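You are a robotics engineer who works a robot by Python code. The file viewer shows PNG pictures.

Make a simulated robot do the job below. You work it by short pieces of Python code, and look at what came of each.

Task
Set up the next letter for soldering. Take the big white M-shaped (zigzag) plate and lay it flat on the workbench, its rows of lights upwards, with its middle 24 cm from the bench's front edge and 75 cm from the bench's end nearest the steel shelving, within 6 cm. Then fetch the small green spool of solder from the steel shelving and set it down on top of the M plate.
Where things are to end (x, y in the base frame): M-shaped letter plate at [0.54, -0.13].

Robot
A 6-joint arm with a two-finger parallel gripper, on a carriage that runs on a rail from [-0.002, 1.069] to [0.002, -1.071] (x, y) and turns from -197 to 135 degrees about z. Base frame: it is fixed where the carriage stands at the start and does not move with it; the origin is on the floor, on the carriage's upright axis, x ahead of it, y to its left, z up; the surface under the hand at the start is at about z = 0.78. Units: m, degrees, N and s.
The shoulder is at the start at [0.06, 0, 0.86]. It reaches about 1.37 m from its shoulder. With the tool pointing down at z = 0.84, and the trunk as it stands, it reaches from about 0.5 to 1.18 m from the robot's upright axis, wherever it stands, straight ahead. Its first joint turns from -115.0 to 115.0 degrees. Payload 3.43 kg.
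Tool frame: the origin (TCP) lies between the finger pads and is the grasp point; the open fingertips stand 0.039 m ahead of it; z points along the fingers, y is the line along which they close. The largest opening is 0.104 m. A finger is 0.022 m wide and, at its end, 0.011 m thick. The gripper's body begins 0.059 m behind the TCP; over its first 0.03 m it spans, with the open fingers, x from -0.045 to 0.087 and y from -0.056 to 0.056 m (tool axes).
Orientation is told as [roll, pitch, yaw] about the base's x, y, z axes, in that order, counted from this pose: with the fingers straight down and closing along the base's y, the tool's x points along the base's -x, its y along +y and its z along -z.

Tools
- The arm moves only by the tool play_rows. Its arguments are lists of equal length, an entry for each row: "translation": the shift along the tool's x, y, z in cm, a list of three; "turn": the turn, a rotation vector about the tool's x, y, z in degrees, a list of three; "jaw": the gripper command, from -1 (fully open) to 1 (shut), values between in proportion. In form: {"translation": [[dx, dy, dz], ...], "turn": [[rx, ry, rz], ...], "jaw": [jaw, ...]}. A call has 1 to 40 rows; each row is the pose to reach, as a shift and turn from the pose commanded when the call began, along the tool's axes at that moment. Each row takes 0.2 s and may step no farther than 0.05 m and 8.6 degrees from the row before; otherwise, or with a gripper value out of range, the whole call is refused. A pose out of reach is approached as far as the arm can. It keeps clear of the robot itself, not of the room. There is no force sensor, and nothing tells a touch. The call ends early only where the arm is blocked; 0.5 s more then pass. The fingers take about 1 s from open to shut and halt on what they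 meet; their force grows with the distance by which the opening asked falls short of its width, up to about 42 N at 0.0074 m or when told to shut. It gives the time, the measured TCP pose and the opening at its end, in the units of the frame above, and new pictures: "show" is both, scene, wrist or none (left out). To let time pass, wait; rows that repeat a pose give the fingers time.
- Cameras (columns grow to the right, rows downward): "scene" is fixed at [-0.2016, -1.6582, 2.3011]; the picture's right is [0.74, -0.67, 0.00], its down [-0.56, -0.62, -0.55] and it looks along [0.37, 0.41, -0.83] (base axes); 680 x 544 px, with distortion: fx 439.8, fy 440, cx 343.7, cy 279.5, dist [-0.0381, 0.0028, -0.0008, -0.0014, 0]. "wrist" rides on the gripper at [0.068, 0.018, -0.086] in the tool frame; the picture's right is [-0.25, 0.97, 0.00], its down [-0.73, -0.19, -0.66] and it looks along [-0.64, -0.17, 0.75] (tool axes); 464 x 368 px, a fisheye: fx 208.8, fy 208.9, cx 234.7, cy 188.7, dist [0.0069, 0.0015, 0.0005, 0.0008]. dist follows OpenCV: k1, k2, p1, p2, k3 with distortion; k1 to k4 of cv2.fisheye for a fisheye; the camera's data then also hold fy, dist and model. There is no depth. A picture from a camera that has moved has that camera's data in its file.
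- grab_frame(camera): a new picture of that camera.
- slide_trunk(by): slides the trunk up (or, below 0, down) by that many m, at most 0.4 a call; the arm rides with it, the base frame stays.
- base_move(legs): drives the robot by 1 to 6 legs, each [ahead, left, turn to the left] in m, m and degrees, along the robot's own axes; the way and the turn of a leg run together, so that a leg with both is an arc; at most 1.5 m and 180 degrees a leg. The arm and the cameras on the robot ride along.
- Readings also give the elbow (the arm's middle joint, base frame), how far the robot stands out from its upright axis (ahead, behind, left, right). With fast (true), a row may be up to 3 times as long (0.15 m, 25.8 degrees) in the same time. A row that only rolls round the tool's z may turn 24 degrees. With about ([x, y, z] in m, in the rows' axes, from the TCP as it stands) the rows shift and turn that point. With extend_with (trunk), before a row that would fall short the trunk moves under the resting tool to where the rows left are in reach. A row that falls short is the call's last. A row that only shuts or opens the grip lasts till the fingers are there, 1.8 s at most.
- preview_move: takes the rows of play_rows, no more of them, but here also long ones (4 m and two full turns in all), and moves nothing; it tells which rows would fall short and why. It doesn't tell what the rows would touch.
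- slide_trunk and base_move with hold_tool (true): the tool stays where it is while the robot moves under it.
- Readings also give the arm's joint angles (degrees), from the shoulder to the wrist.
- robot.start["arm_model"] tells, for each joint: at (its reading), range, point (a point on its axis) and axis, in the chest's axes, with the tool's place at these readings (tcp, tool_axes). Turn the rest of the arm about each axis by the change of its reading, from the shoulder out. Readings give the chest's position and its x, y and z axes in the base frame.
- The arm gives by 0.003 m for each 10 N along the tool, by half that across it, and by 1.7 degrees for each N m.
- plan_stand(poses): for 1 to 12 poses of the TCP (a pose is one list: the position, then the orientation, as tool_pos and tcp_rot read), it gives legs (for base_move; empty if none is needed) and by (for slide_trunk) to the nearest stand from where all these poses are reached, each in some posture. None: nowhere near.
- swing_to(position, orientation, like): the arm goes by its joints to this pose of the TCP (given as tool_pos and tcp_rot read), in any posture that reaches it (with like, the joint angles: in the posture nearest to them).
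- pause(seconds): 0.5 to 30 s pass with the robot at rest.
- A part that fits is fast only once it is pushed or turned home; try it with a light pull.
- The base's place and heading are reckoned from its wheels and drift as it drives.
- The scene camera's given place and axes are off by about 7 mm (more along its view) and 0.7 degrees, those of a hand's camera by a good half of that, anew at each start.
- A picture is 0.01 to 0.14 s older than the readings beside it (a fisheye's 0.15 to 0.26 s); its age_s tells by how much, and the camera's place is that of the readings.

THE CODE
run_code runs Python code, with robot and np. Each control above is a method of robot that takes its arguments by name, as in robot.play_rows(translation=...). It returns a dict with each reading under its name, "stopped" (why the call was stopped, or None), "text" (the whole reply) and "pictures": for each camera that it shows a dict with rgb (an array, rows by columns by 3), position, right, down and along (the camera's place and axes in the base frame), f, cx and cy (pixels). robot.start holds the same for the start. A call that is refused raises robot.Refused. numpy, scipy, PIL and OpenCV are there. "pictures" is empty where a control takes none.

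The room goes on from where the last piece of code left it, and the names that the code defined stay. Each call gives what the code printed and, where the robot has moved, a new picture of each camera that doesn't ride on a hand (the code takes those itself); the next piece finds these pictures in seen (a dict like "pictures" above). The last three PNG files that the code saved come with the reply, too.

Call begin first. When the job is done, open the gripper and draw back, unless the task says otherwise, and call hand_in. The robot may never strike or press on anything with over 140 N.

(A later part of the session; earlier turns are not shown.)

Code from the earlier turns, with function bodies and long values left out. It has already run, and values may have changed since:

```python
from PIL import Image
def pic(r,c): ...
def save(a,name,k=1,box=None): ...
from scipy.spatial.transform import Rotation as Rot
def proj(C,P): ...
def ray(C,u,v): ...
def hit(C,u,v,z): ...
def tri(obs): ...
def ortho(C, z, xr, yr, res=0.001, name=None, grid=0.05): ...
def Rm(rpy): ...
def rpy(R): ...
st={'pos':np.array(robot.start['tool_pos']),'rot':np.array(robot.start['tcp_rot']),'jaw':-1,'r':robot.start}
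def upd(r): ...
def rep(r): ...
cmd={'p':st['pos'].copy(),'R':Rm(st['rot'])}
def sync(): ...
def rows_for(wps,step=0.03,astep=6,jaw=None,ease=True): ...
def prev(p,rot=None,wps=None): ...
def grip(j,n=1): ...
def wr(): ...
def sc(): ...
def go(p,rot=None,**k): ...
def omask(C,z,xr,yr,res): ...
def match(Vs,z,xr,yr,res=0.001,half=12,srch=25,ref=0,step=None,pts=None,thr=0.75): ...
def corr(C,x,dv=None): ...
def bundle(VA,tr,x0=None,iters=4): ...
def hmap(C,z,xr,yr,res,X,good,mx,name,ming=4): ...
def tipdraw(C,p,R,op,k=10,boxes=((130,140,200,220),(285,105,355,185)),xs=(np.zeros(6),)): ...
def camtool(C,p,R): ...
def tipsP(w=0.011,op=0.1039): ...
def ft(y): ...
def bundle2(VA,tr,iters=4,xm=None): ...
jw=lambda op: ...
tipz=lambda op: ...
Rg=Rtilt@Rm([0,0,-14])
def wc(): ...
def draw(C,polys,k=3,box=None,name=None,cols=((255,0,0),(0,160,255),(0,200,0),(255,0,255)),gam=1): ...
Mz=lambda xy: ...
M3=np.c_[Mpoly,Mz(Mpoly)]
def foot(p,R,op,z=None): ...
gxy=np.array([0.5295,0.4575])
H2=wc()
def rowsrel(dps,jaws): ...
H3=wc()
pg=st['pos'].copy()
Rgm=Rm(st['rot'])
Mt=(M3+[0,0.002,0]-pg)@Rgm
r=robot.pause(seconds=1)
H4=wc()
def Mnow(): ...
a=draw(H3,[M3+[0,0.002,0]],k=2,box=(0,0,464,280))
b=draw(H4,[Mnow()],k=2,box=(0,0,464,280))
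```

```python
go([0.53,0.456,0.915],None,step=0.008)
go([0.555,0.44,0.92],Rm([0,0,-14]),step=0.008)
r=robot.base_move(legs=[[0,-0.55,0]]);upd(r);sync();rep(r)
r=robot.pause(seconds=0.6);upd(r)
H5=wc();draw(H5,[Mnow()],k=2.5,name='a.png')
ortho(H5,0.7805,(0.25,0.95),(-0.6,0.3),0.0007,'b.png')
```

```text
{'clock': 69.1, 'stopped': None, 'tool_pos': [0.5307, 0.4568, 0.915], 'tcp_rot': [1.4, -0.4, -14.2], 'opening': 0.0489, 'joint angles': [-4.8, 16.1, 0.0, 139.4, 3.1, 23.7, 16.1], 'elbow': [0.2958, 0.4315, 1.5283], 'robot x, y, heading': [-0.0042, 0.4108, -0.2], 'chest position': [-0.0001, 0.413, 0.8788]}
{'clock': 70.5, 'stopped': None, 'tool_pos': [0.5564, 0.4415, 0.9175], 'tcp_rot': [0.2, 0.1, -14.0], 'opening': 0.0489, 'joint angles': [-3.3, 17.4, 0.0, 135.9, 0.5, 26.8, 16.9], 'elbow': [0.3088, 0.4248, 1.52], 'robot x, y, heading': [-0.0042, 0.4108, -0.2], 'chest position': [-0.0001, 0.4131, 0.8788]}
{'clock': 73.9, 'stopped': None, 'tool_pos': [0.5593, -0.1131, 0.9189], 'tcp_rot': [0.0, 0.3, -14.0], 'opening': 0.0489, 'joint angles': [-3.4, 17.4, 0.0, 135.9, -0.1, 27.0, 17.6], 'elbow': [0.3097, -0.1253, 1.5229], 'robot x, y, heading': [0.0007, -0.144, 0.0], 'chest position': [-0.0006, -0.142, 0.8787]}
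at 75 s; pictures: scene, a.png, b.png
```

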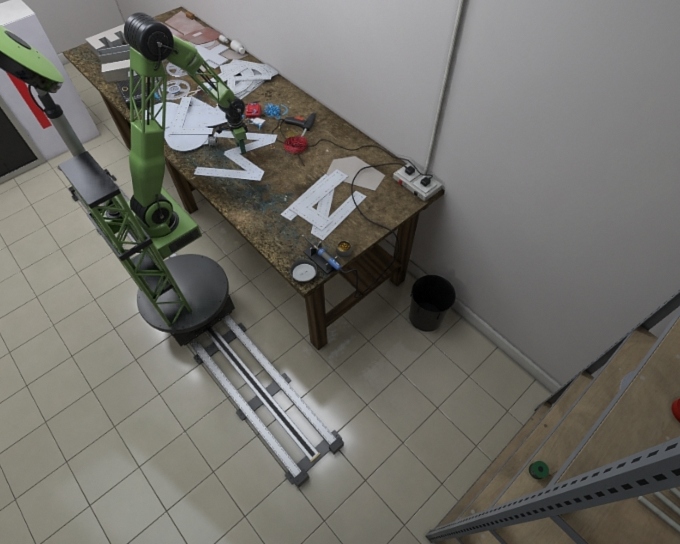

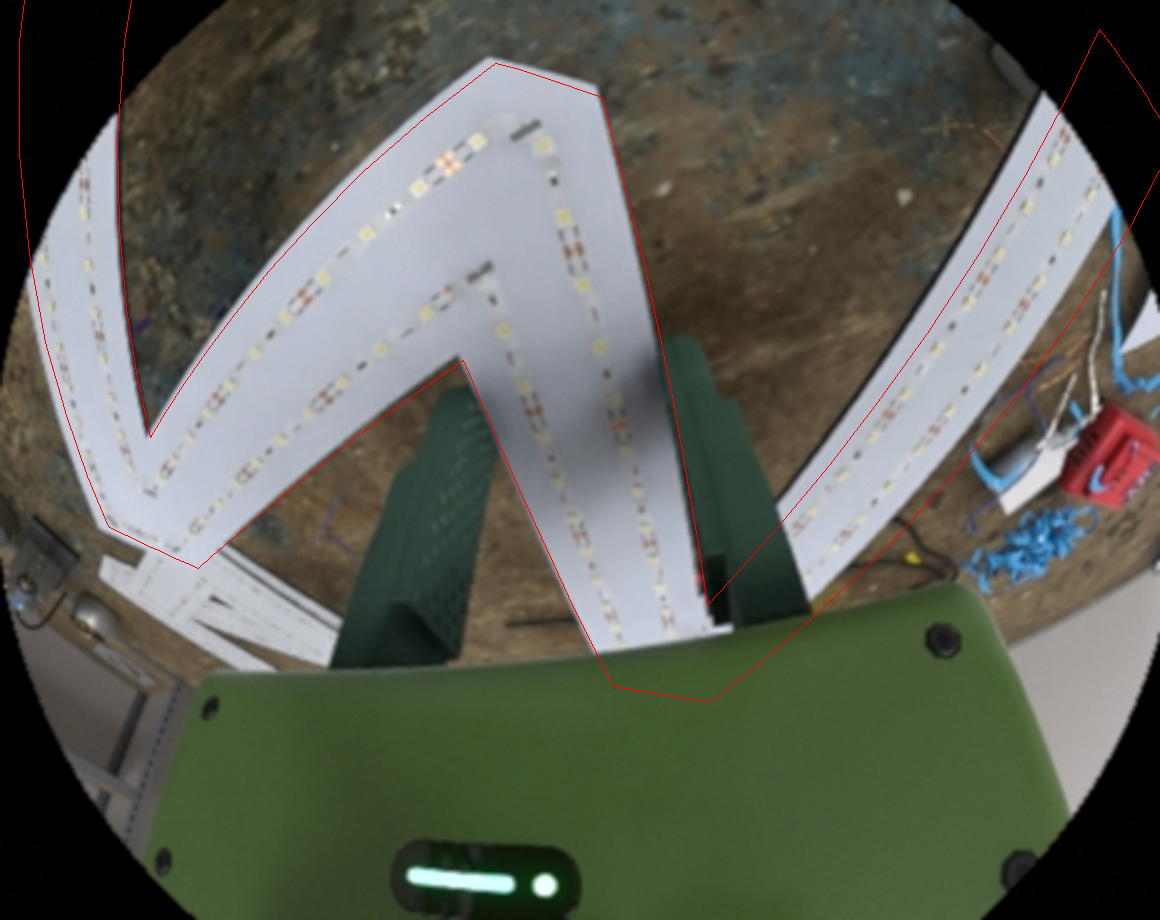

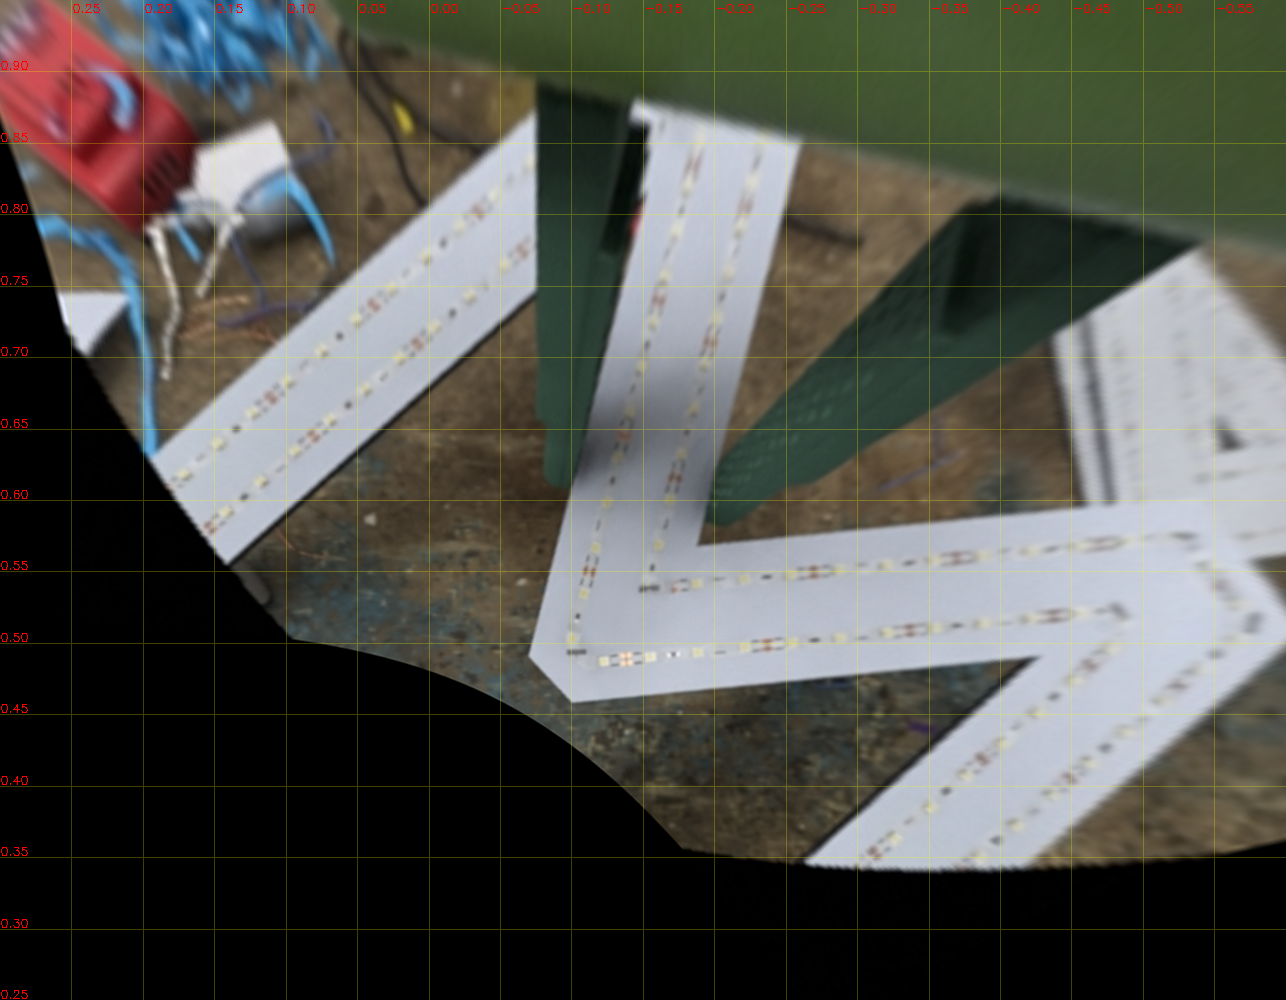

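```python
mid_t=(np.array([0.503,0.440,0.807])-pg)@Rgm
Rp=Rot.from_euler('z',48.5,degrees=True).as_matrix()@Rm([-0.2,0.3,-14.1])
off=Rp@mid_t;pp=np.array([0.54,-0.13,0])-off;pp[2]=0.92;print(pp,(pp+Mt@Rp.T).round(3))
prev(None,wps=[(pp,Rp),([*pp[:2],0.81],Rp)])
go(pp,Rp,step=0.01,astep=3)
go([*pp[:2],0.83],Rp,step=0.008)
r=robot.pause(seconds=0.6);upd(r);rep(r)
H6=wc();draw(H6,[Mnow()],k=2.5,name='a.png');print(Mnow()[:,2].round(4))
save(sc()['rgb'],'b.png',6,(160,100,360,250))
```

```text
[ 0.54475221 -0.09894716  0.92      ] [[ 0.372 -0.24   0.894]
 [ 0.37  -0.289  0.894]
 [ 0.677 -0.29   0.893]
 [ 0.681 -0.234  0.893]
 [ 0.541 -0.13   0.894]
 [ 0.69  -0.029  0.894]
 [ 0.693  0.029  0.894]
 [ 0.384  0.028  0.896]
 [ 0.383 -0.02   0.895]
 [ 0.612 -0.021  0.894]
 [ 0.471 -0.119  0.895]
 [ 0.471 -0.142  0.894]
 [ 0.604 -0.239  0.894]]
every row is in reach
{'clock': 78.6, 'stopped': None, 'tool_pos': [0.5433, -0.0997, 0.9182], 'tcp_rot': [-0.2, 0.3, 34.0], 'opening': 0.0489, 'joint angles': [-5.2, 16.7, 0.0, 137.3, -0.6, 26.3, -28.2], 'elbow': [0.3008, -0.1212, 1.5263], 'robot x, y, heading': [0.0007, -0.1444, 0.0], 'chest position': [-0.0007, -0.1424, 0.8787]}
{'clock': 82.0, 'stopped': None, 'tool_pos': [0.5422, -0.1002, 0.8285], 'tcp_rot': [-0.4, 0.2, 34.5], 'opening': 0.0489, 'joint angles': [-5.4, 25.4, 0.0, 142.0, -2.5, 12.6, -26.7], 'elbow': [0.3986, -0.1099, 1.482], 'robot x, y, heading': [0.0007, -0.1444, 0.0], 'chest position': [-0.0005, -0.1424, 0.8787]}
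{'clock': 82.6, 'stopped': None, 'tool_pos': [0.542, -0.1002, 0.8287], 'tcp_rot': [-0.4, 0.2, 34.5], 'opening': 0.0489, 'joint angles': [-5.4, 25.4, 0.0, 142.0, -2.5, 12.6, -26.7], 'elbow': [0.3986, -0.1099, 1.482], 'robot x, y, heading': [0.0007, -0.1444, 0.0], 'chest position': [-0.0006, -0.1424, 0.8787]}
[0.8029 0.8028 0.8026 0.8027 0.803  0.8031 0.8032 0.8034 0.8033 0.8032
 0.8031 0.803  0.8027]
at 83 s; pictures: scene, a.png, b.png
```

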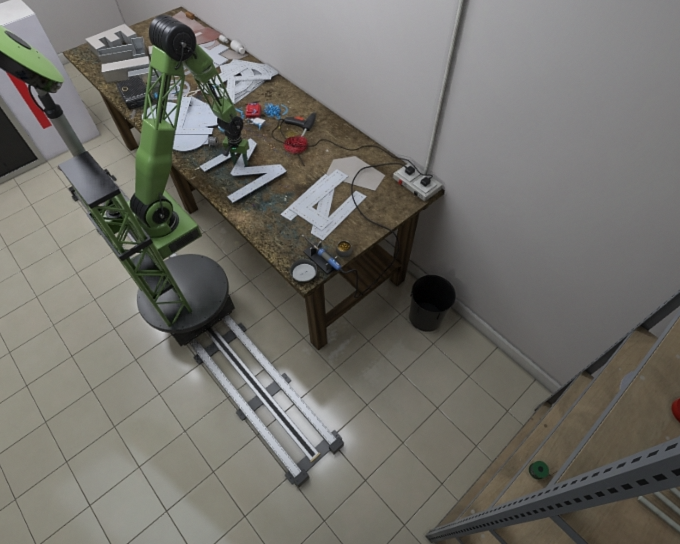

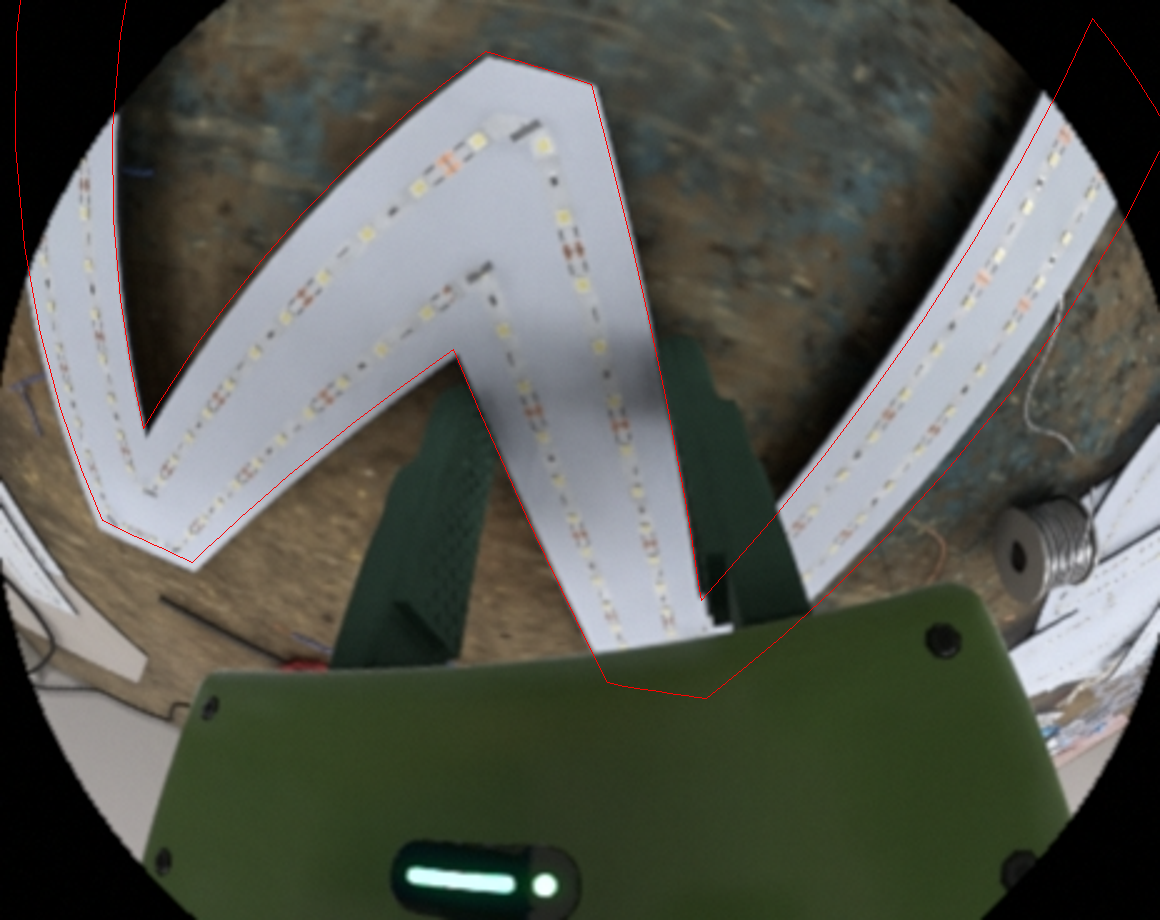

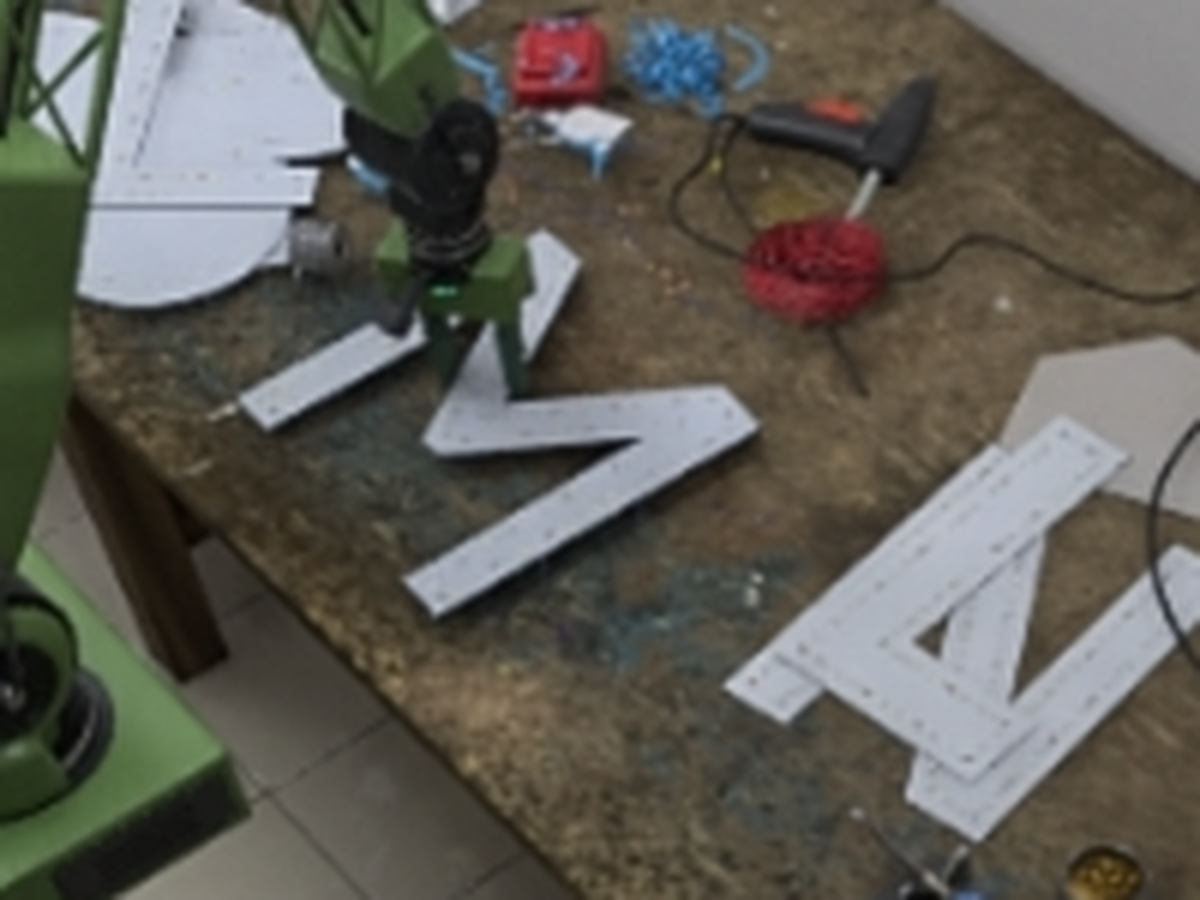

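```python
pp[0]+=0.004
go([*pp[:2],0.816],Rp,step=0.004)
go([*pp[:2],0.8105],Rp,step=0.0015)
r=robot.pause(seconds=0.6);upd(r);rep(r)
H7=wc()
a=draw(H7,[],k=2,box=(0,0,464,280))
rowsrel([[0,0,0],[0,0,0.0007],[0,0,0.0015],[0,0,0.0025],[0,0,0.003],[0,0,0.003]],[jw(0.048),jw(0.052),jw(0.056),jw(0.060),jw(0.060),jw(0.060)])
robot.pause(seconds=0.5)
H8=wc()
b=draw(H8,[],k=2,box=(0,0,464,280))
Image.fromarray(np.vstack([a,b])).save('a.png')
```

```text
{'clock': 84.0, 'stopped': None, 'tool_pos': [0.5472, -0.1012, 0.8169], 'tcp_rot': [-0.4, 0.2, 34.5], 'opening': 0.0489, 'joint angles': [-5.3, 26.8, 0.0, 141.8, -2.7, 11.3, -26.5], 'elbow': [0.4132, -0.1113, 1.473], 'robot x, y, heading': [0.0007, -0.1444, 0.0], 'chest position': [-0.0006, -0.1424, 0.8787]}
{'clock': 85.5, 'stopped': None, 'tool_pos': [0.5459, -0.1003, 0.8101], 'tcp_rot': [0.0, 0.2, 34.5], 'opening': 0.0489, 'joint angles': [-5.1, 27.5, 0.0, 142.1, -0.9, 10.6, -28.5], 'elbow': [0.416, -0.111, 1.4652], 'robot x, y, heading': [0.0007, -0.1444, 0.0], 'chest position': [-0.0006, -0.1424, 0.8787]}
{'clock': 86.1, 'stopped': None, 'tool_pos': [0.5458, -0.1004, 0.8102], 'tcp_rot': [-0.1, 0.3, 34.5], 'opening': 0.0489, 'joint angles': [-5.1, 27.5, 0.0, 142.1, -1.1, 10.6, -28.3], 'elbow': [0.416, -0.111, 1.4652], 'robot x, y, heading': [0.0007, -0.1444, 0.0], 'chest position': [-0.0006, -0.1424, 0.8787]}
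{'clock': 88.3, 'stopped': None, 'tool_pos': [0.5465, -0.0987, 0.8141], 'tcp_rot': [-0.3, 0.5, 34.2], 'opening': 0.0597, 'joint angles': [-5.3, 27.2, 0.0, 141.8, -2.3, 11.3, -26.7], 'elbow': [0.4152, -0.1097, 1.4732], 'robot x, y, heading': [0.0008, -0.1444, 0.0], 'chest position': [-0.0006, -0.1424, 0.8787]}
at 89 s; pictures: scene, a.png
```

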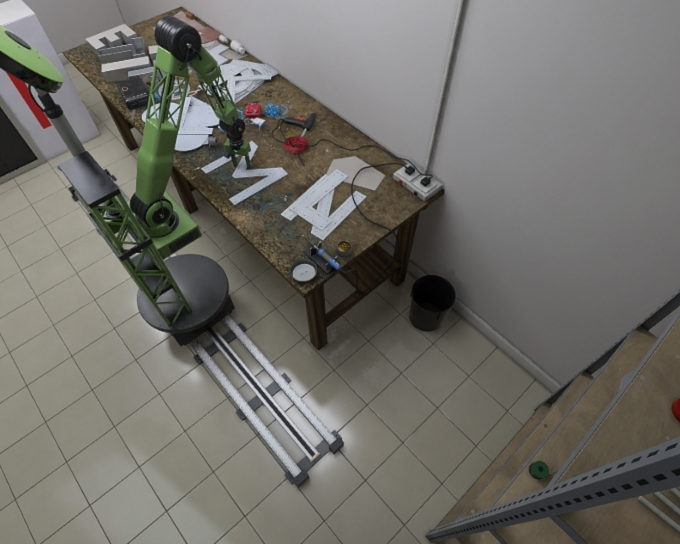

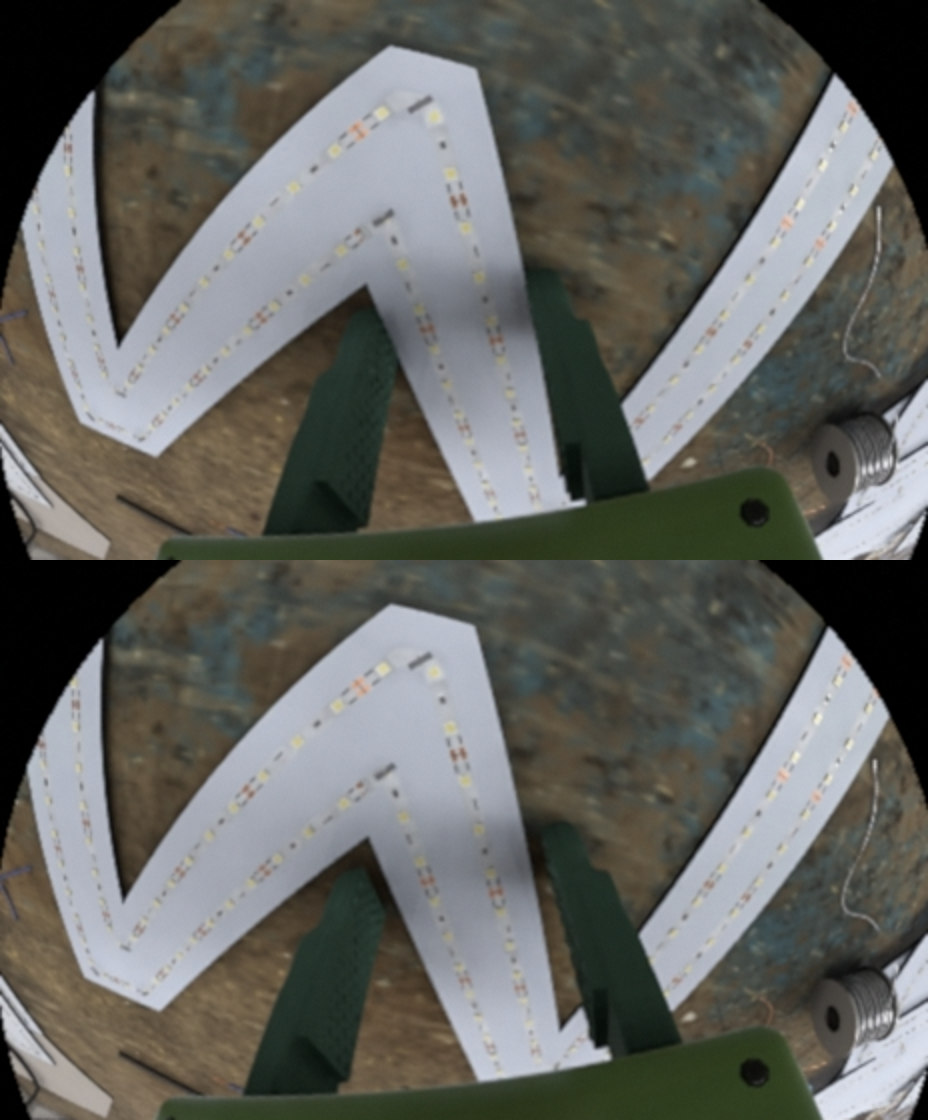

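```python
go(cmd['p']+[0,0,0.06],None,step=0.01)
go([0.53,-0.144,1.12],[0,20,0],jaw=-1)
r=robot.pause(seconds=0.7);upd(r)
H9=wc();save(H9['rgb'],'a.png',2.5)
ortho(H9,0.782,(0.2,0.9),(-0.95,0.25),0.0008,'b.png')
S3=sc();ortho(S3,0.782,(0.2,0.9),(-0.95,0.25),0.0008,'c.png')
```

```text
{'clock': 90.8, 'stopped': None, 'tool_pos': [0.5462, -0.1, 0.8733], 'tcp_rot': [-0.3, 0.4, 34.2], 'opening': 0.0597, 'joint angles': [-5.3, 21.1, 0.0, 139.3, -1.3, 19.9, -27.7], 'elbow': [0.3482, -0.1165, 1.5041], 'robot x, y, heading': [0.0007, -0.1444, 0.0], 'chest position': [-0.0007, -0.1424, 0.8787]}
{'clock': 93.5, 'stopped': None, 'tool_pos': [0.5262, -0.1442, 1.12], 'tcp_rot': [-0.1, 19.8, -0.3], 'opening': 0.1039, 'joint angles': [0.1, 7.8, 0.0, 118.4, -0.2, 73.6, 0.2], 'elbow': [0.2042, -0.1444, 1.5566], 'robot x, y, heading': [0.0007, -0.1444, 0.0], 'chest position': [-0.0005, -0.1424, 0.8787]}
at 94 s; pictures: scene, a.png, b.png, c.png
```

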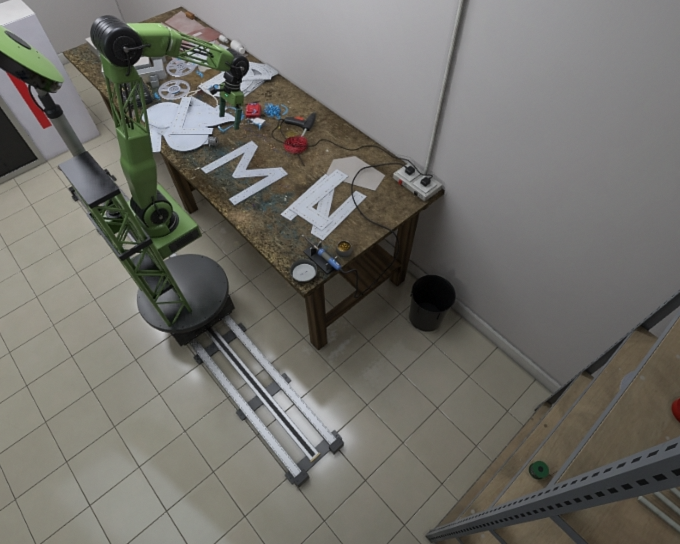

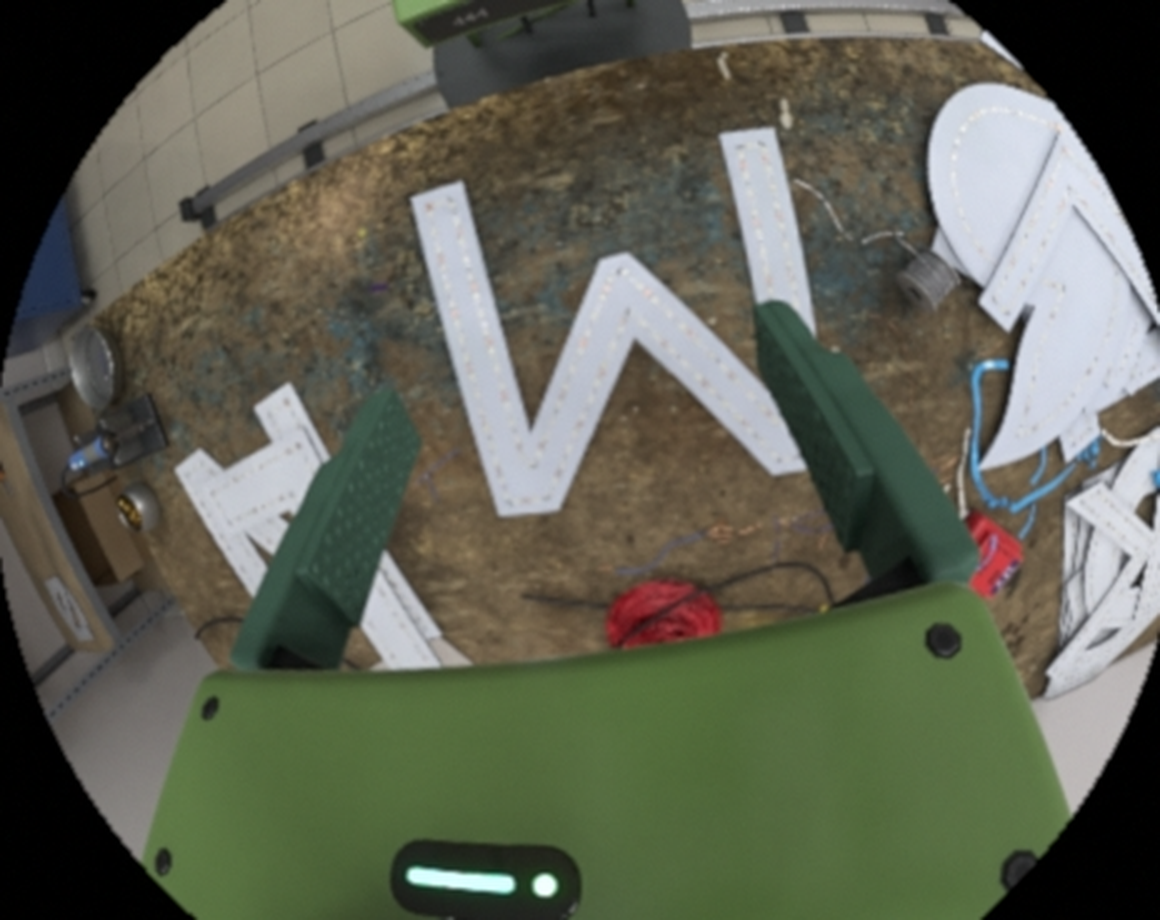

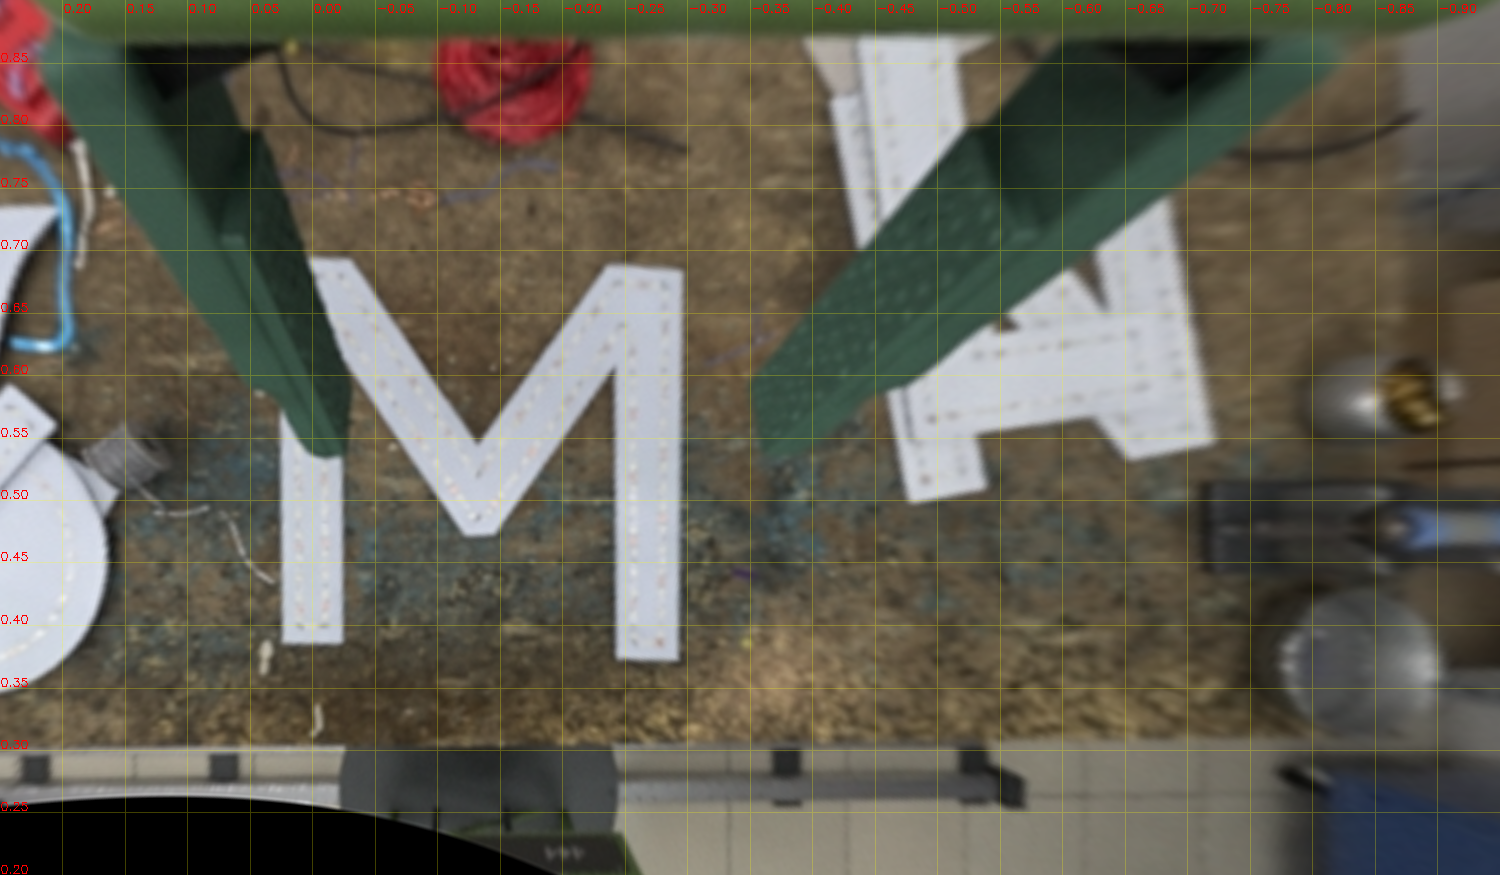

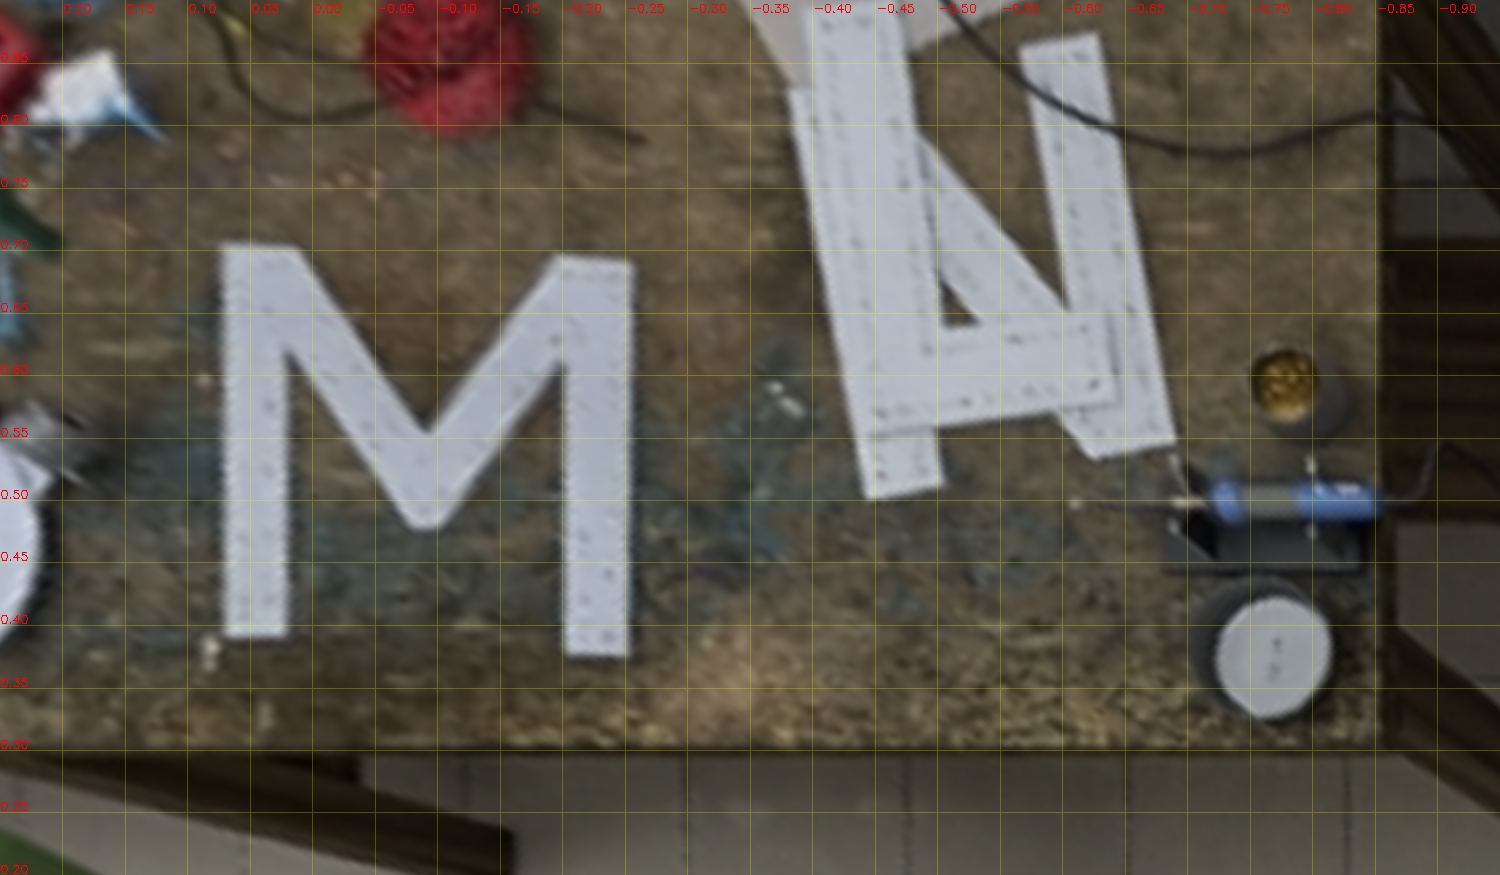

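```python
for z in (0.4,0.6,0.8,1.0,1.2,1.4): print(z,hit(S3,539,470,z).round(3))
print('post foot',hit(S3,430,538,0),'far foot',hit(S3,548,405,0))
save(S3['rgb'],'a.png',4,(410,280,680,544))
go([0.56,-0.144,1.15],[0,0,0])
r=robot.base_move(legs=[[0,-0.45,0],[0,0,-80]]);upd(r);sync();rep(r);print(r['text'])
r=robot.pause(seconds=0.6);upd(r)
K0=wc();save(K0['rgb'][::-1,::-1],'b.png',2.5)
```

```text
0.4 [ 0.612 -1.949  0.4  ]
0.6 [ 0.526 -1.918  0.6  ]
0.8 [ 0.44  -1.888  0.8  ]
1.0 [ 0.355 -1.857  1.   ]
1.2 [ 0.269 -1.827  1.2  ]
1.4 [ 0.184 -1.796  1.4  ]
post foot [ 0.16593322 -1.84149452  0.        ] far foot [ 1.09409221 -1.85267456  0.        ]
{'clock': 95.7, 'stopped': None, 'tool_pos': [0.5573, -0.1455, 1.1517], 'tcp_rot': [-0.4, 0.1, -0.2], 'opening': 0.1039, 'joint angles': [0.1, 2.9, 0.0, 118.4, -0.4, 58.8, 0.3], 'elbow': [0.1418, -0.1404, 1.5682], 'robot x, y, heading': [0.0007, -0.1444, 0.0], 'chest position': [-0.0006, -0.1424, 0.8787]}
{'clock': 102.0, 'stopped': None, 'tool_pos': [0.1001, -1.1561, 1.1512], 'tcp_rot': [-0.4, 0.1, -79.8], 'opening': 0.1039, 'joint angles': [0.1, 2.9, 0.0, 118.5, -0.4, 58.8, 0.3], 'elbow': [0.0272, -0.7458, 1.5672], 'robot x, y, heading': [-0.0004, -0.6067, -79.6], 'chest position': [0.0005, -0.6078, 0.8786]}
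clock: 102.0
tool_pos: [0.1001, -1.1561, 1.1512]
tcp_rot: [-0.4, 0.1, -79.8]
opening: 0.1039
joint angles: [0.1, 2.9, 0.0, 118.5, -0.4, 58.8, 0.3]
elbow: [0.0272, -0.7458, 1.5672]
trunk travel left (down, up): [-0.493, 0.497]
robot x, y, heading: [-0.0004, -0.6067, -79.6]
stands out: [0.707, 1.9, 0.474, 0.257]
chest position: [0.0005, -0.6078, 0.8786]
chest axes: [[0.1809, -0.9835, 0.0], [0.9835, 0.1809, 0.0], [0.0, 0.0, 1.0]]
at 103 s; pictures: scene, a.png, b.png
```

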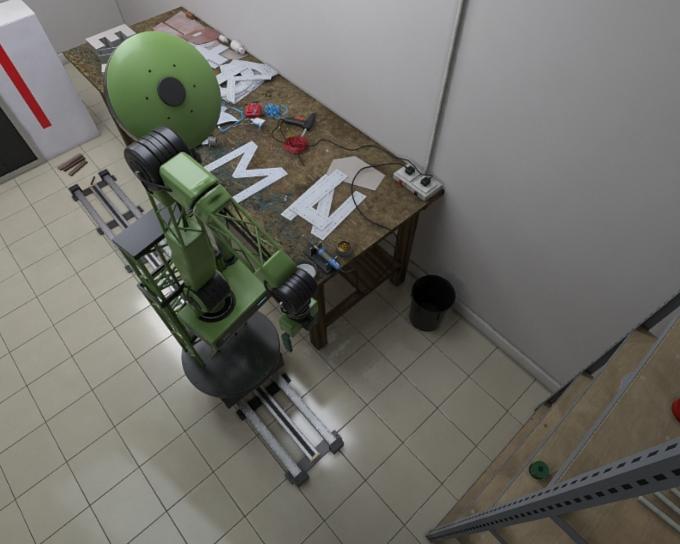

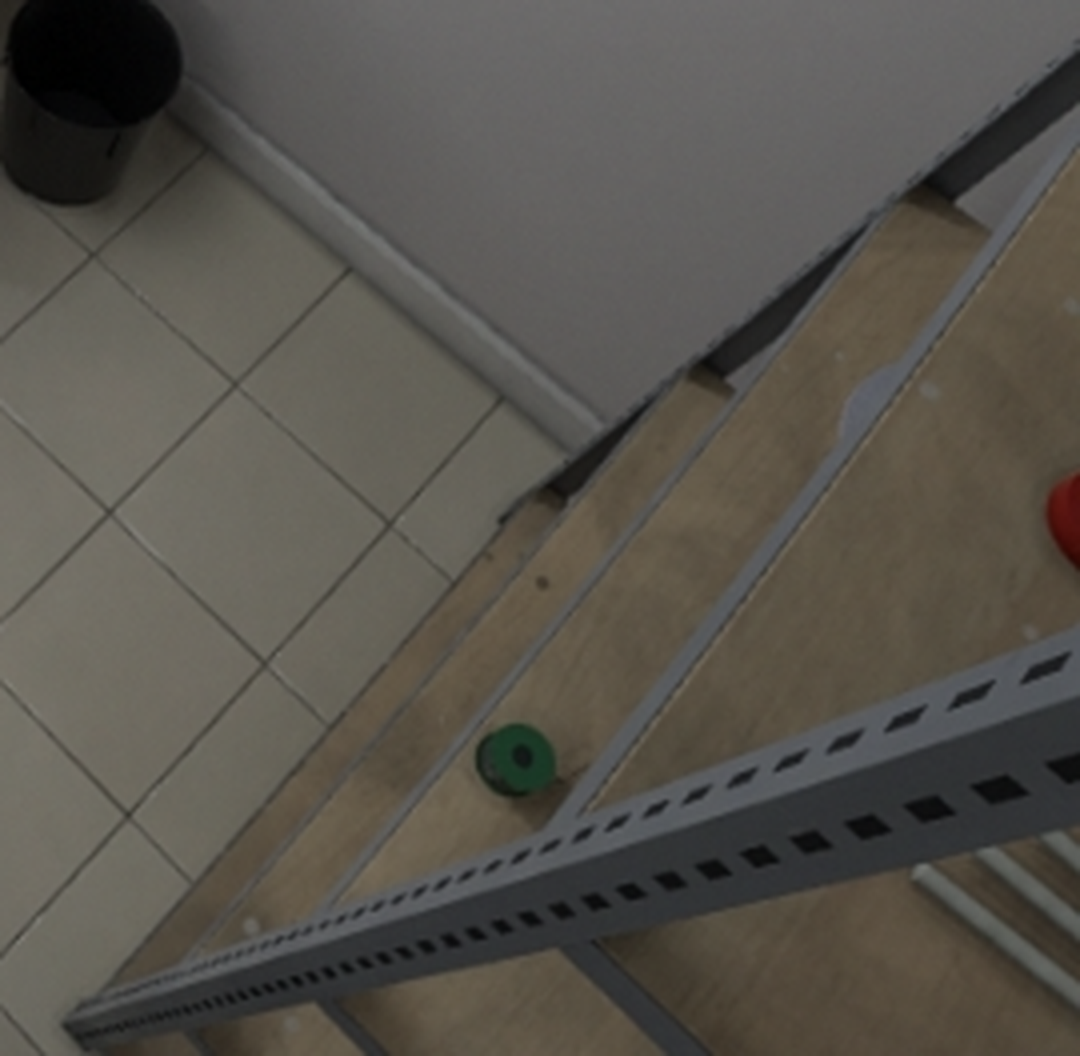

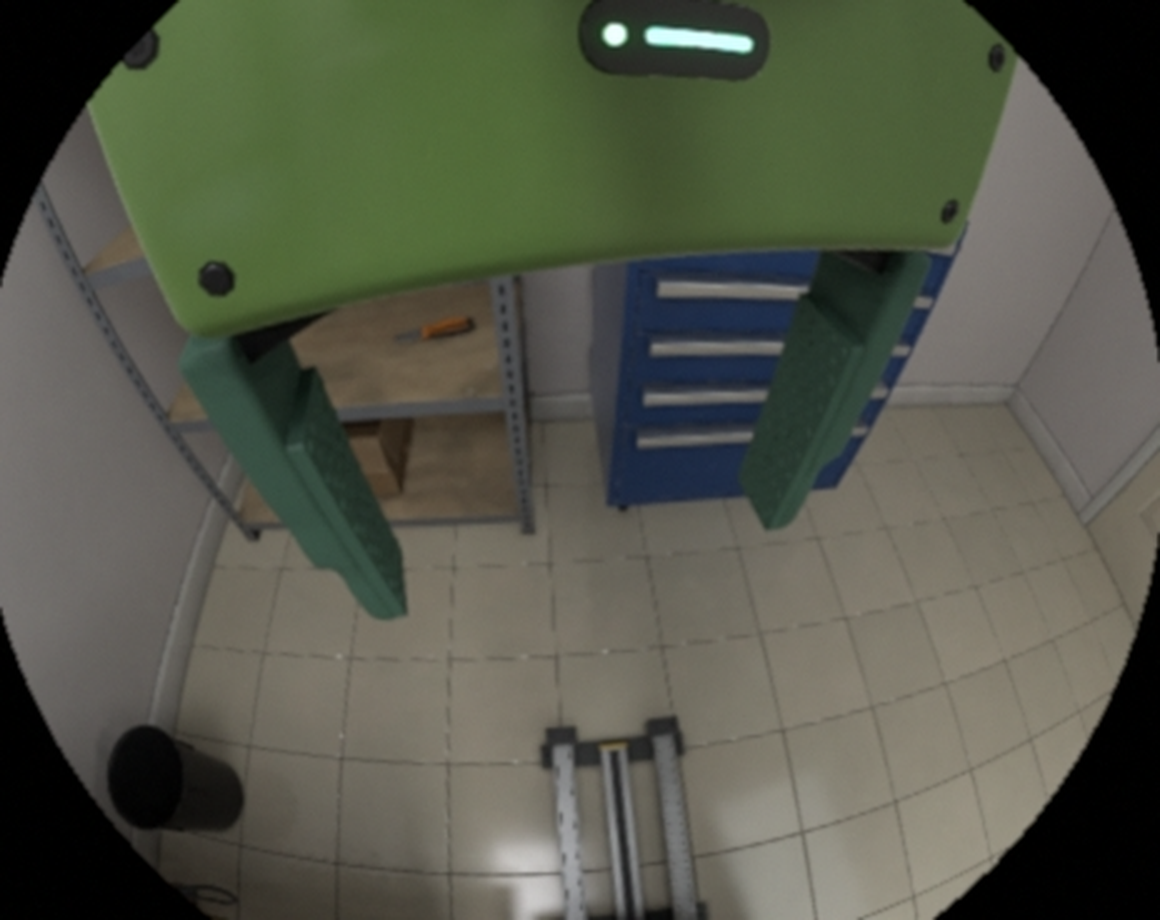

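```python
r=robot.base_move(legs=[[0,0,10]]);upd(r);sync();rep(r)
KS=[]
for p,ro in [([0.25,-1.35,1.20],[0,-30,-70]),([0.36,-1.55,1.20],[0,-25,-75])]:
    prev(p,ro);go(p,ro);r=robot.pause(seconds=0.7);upd(r);KS.append(wc())
save(KS[0]['rgb'][::-1,::-1],'a.png',2.5);save(KS[1]['rgb'][::-1,::-1],'b.png',2.5)
```

```text
{'clock': 103.8, 'stopped': None, 'tool_pos': [0.1968, -1.1306, 1.1512], 'tcp_rot': [-0.3, 0.1, -69.6], 'opening': 0.1039, 'joint angles': [0.1, 2.9, 0.0, 118.5, -0.5, 58.8, 0.4], 'elbow': [0.0504, -0.7394, 1.5656], 'robot x, y, heading': [0.0019, -0.6062, -69.1], 'chest position': [0.0005, -0.6078, 0.8786]}
every row is in reach
{'clock': 106.2, 'stopped': None, 'tool_pos': [0.2493, -1.3481, 1.1981], 'tcp_rot': [-0.1, -29.9, -70.0], 'opening': 0.1039, 'joint angles': [2.6, 11.4, 0.0, 104.7, 1.7, 33.9, -3.1], 'elbow': [0.08, -0.8338, 1.5449], 'robot x, y, heading': [0.0019, -0.6062, -69.1], 'chest position': [0.0005, -0.6079, 0.8786]}
every row is in reach
{'clock': 109.4, 'stopped': None, 'tool_pos': [0.3595, -1.55, 1.2005], 'tcp_rot': [-0.3, -25.1, -74.7], 'opening': 0.1039, 'joint angles': [-0.8, 31.3, 0.0, 70.7, -3.5, 53.1, 7.8], 'elbow': [0.1679, -1.0329, 1.4441], 'robot x, y, heading': [0.0019, -0.6062, -69.1], 'chest position': [0.0004, -0.6078, 0.8786]}
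at 110 s; pictures: scene, a.png, b.png
```

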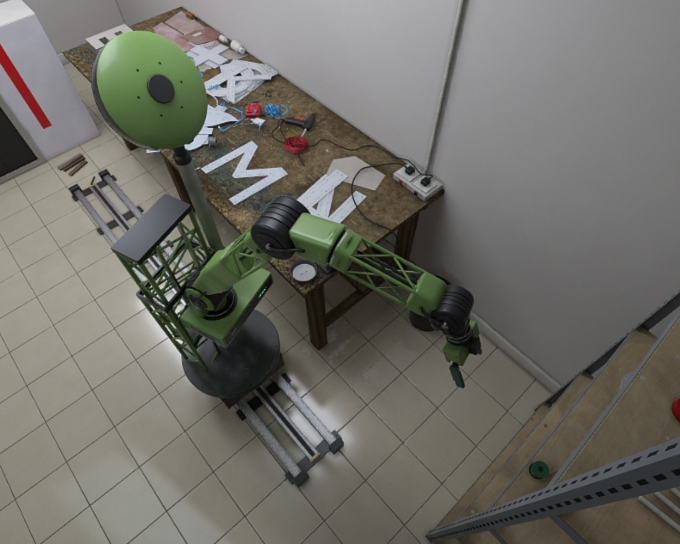

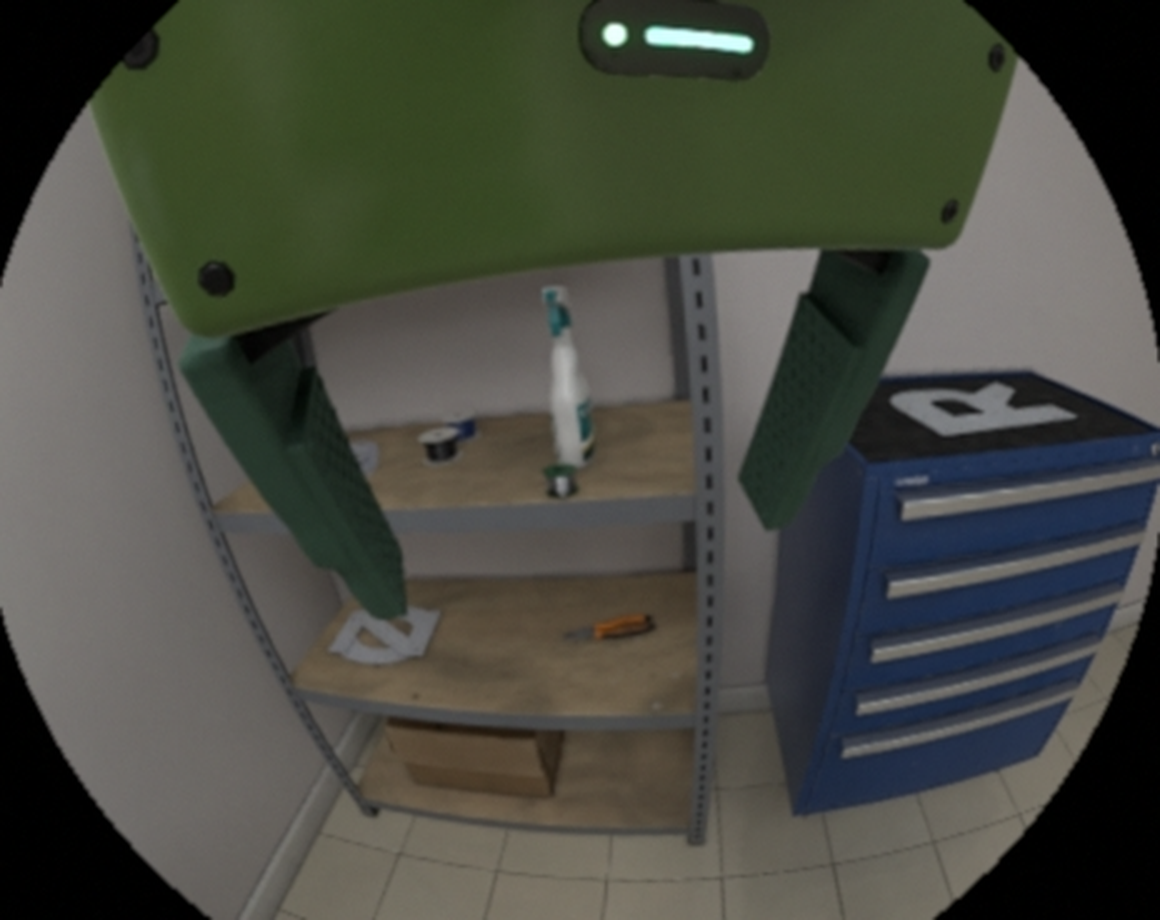

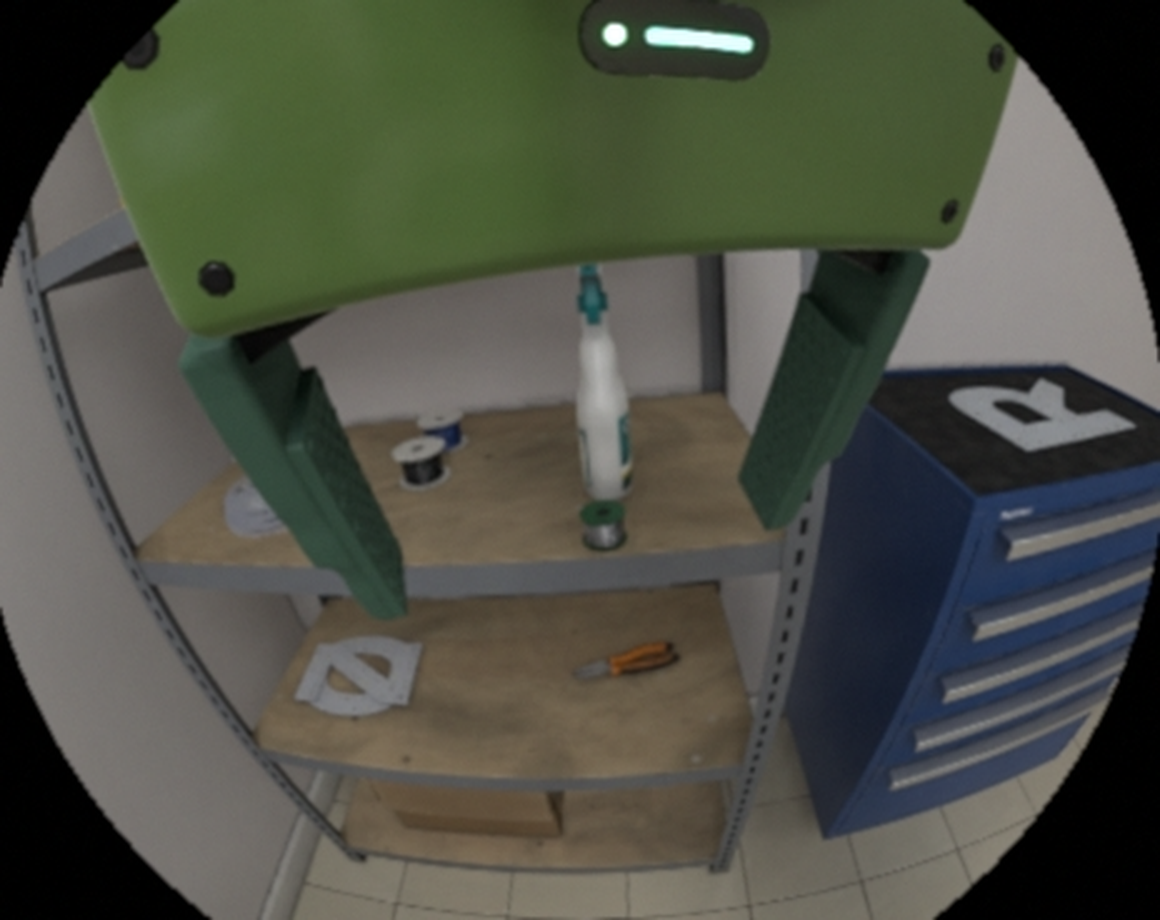

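```python
F=lambda X,Y,k=2.5:(463.5-X/k,367.5-Y/k)
def t2(a,b,Cs_=KS): 
    p,e=tri([(Cs_[0],*F(*a)),(Cs_[1],*F(*b))]);return p.round(3),e
print('spool top',t2((560,470),(603,511)))
print('bottle base front',t2((572,466),(607,499)))
print('nozzle',t2((549,298),(590,280)))
print('shelf left front top',t2((215,513),(137,560)))
print('shelf right front top',t2((695,493),(784,541)))
print('upper shelf left',t2((160,304),(42,291)))
print('black spool',t2((438,435),(419,449)))
print(tri([(KS[0],*F(560,470)),(KS[1],*F(603,511)),(S3,540.5,469)]))
# closer view
prev([0.39,-1.66,1.12],[0,-20,-85])
```

```text
spool top (array([ 0.37 , -1.882,  0.979]), [array([-0.1,  0.1]), array([ 0.1, -0.2])])
bottle base front (array([ 0.365, -1.943,  0.959]), [array([ 0.2, -0.2]), array([-0.3,  0.3])])
nozzle (array([ 0.362, -1.913,  1.202]), [array([ 0.3, -1.2]), array([-0.4,  1.7])])
shelf left front top (array([ 1.008, -1.846,  0.945]), [array([0.2, 0.1]), array([-0.2, -0.1])])
shelf right front top (array([ 0.193, -1.848,  0.949]), [array([ 0., -0.]), array([-0.,  0.])])
upper shelf left (array([ 0.981, -1.829,  1.323]), [array([-0.,  0.]), array([ 0. , -0.1])])
black spool (array([ 0.606, -2.034,  0.996]), [array([-0.2,  0.1]), array([ 0.3, -0.2])])
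(array([ 0.36642522, -1.86127064,  0.98932287]), [array([0.3, 0.5]), array([-1. , -1.1]), array([ 0.6, -0.1])])
every row is in reach
at 110 s; pictures: scene
```

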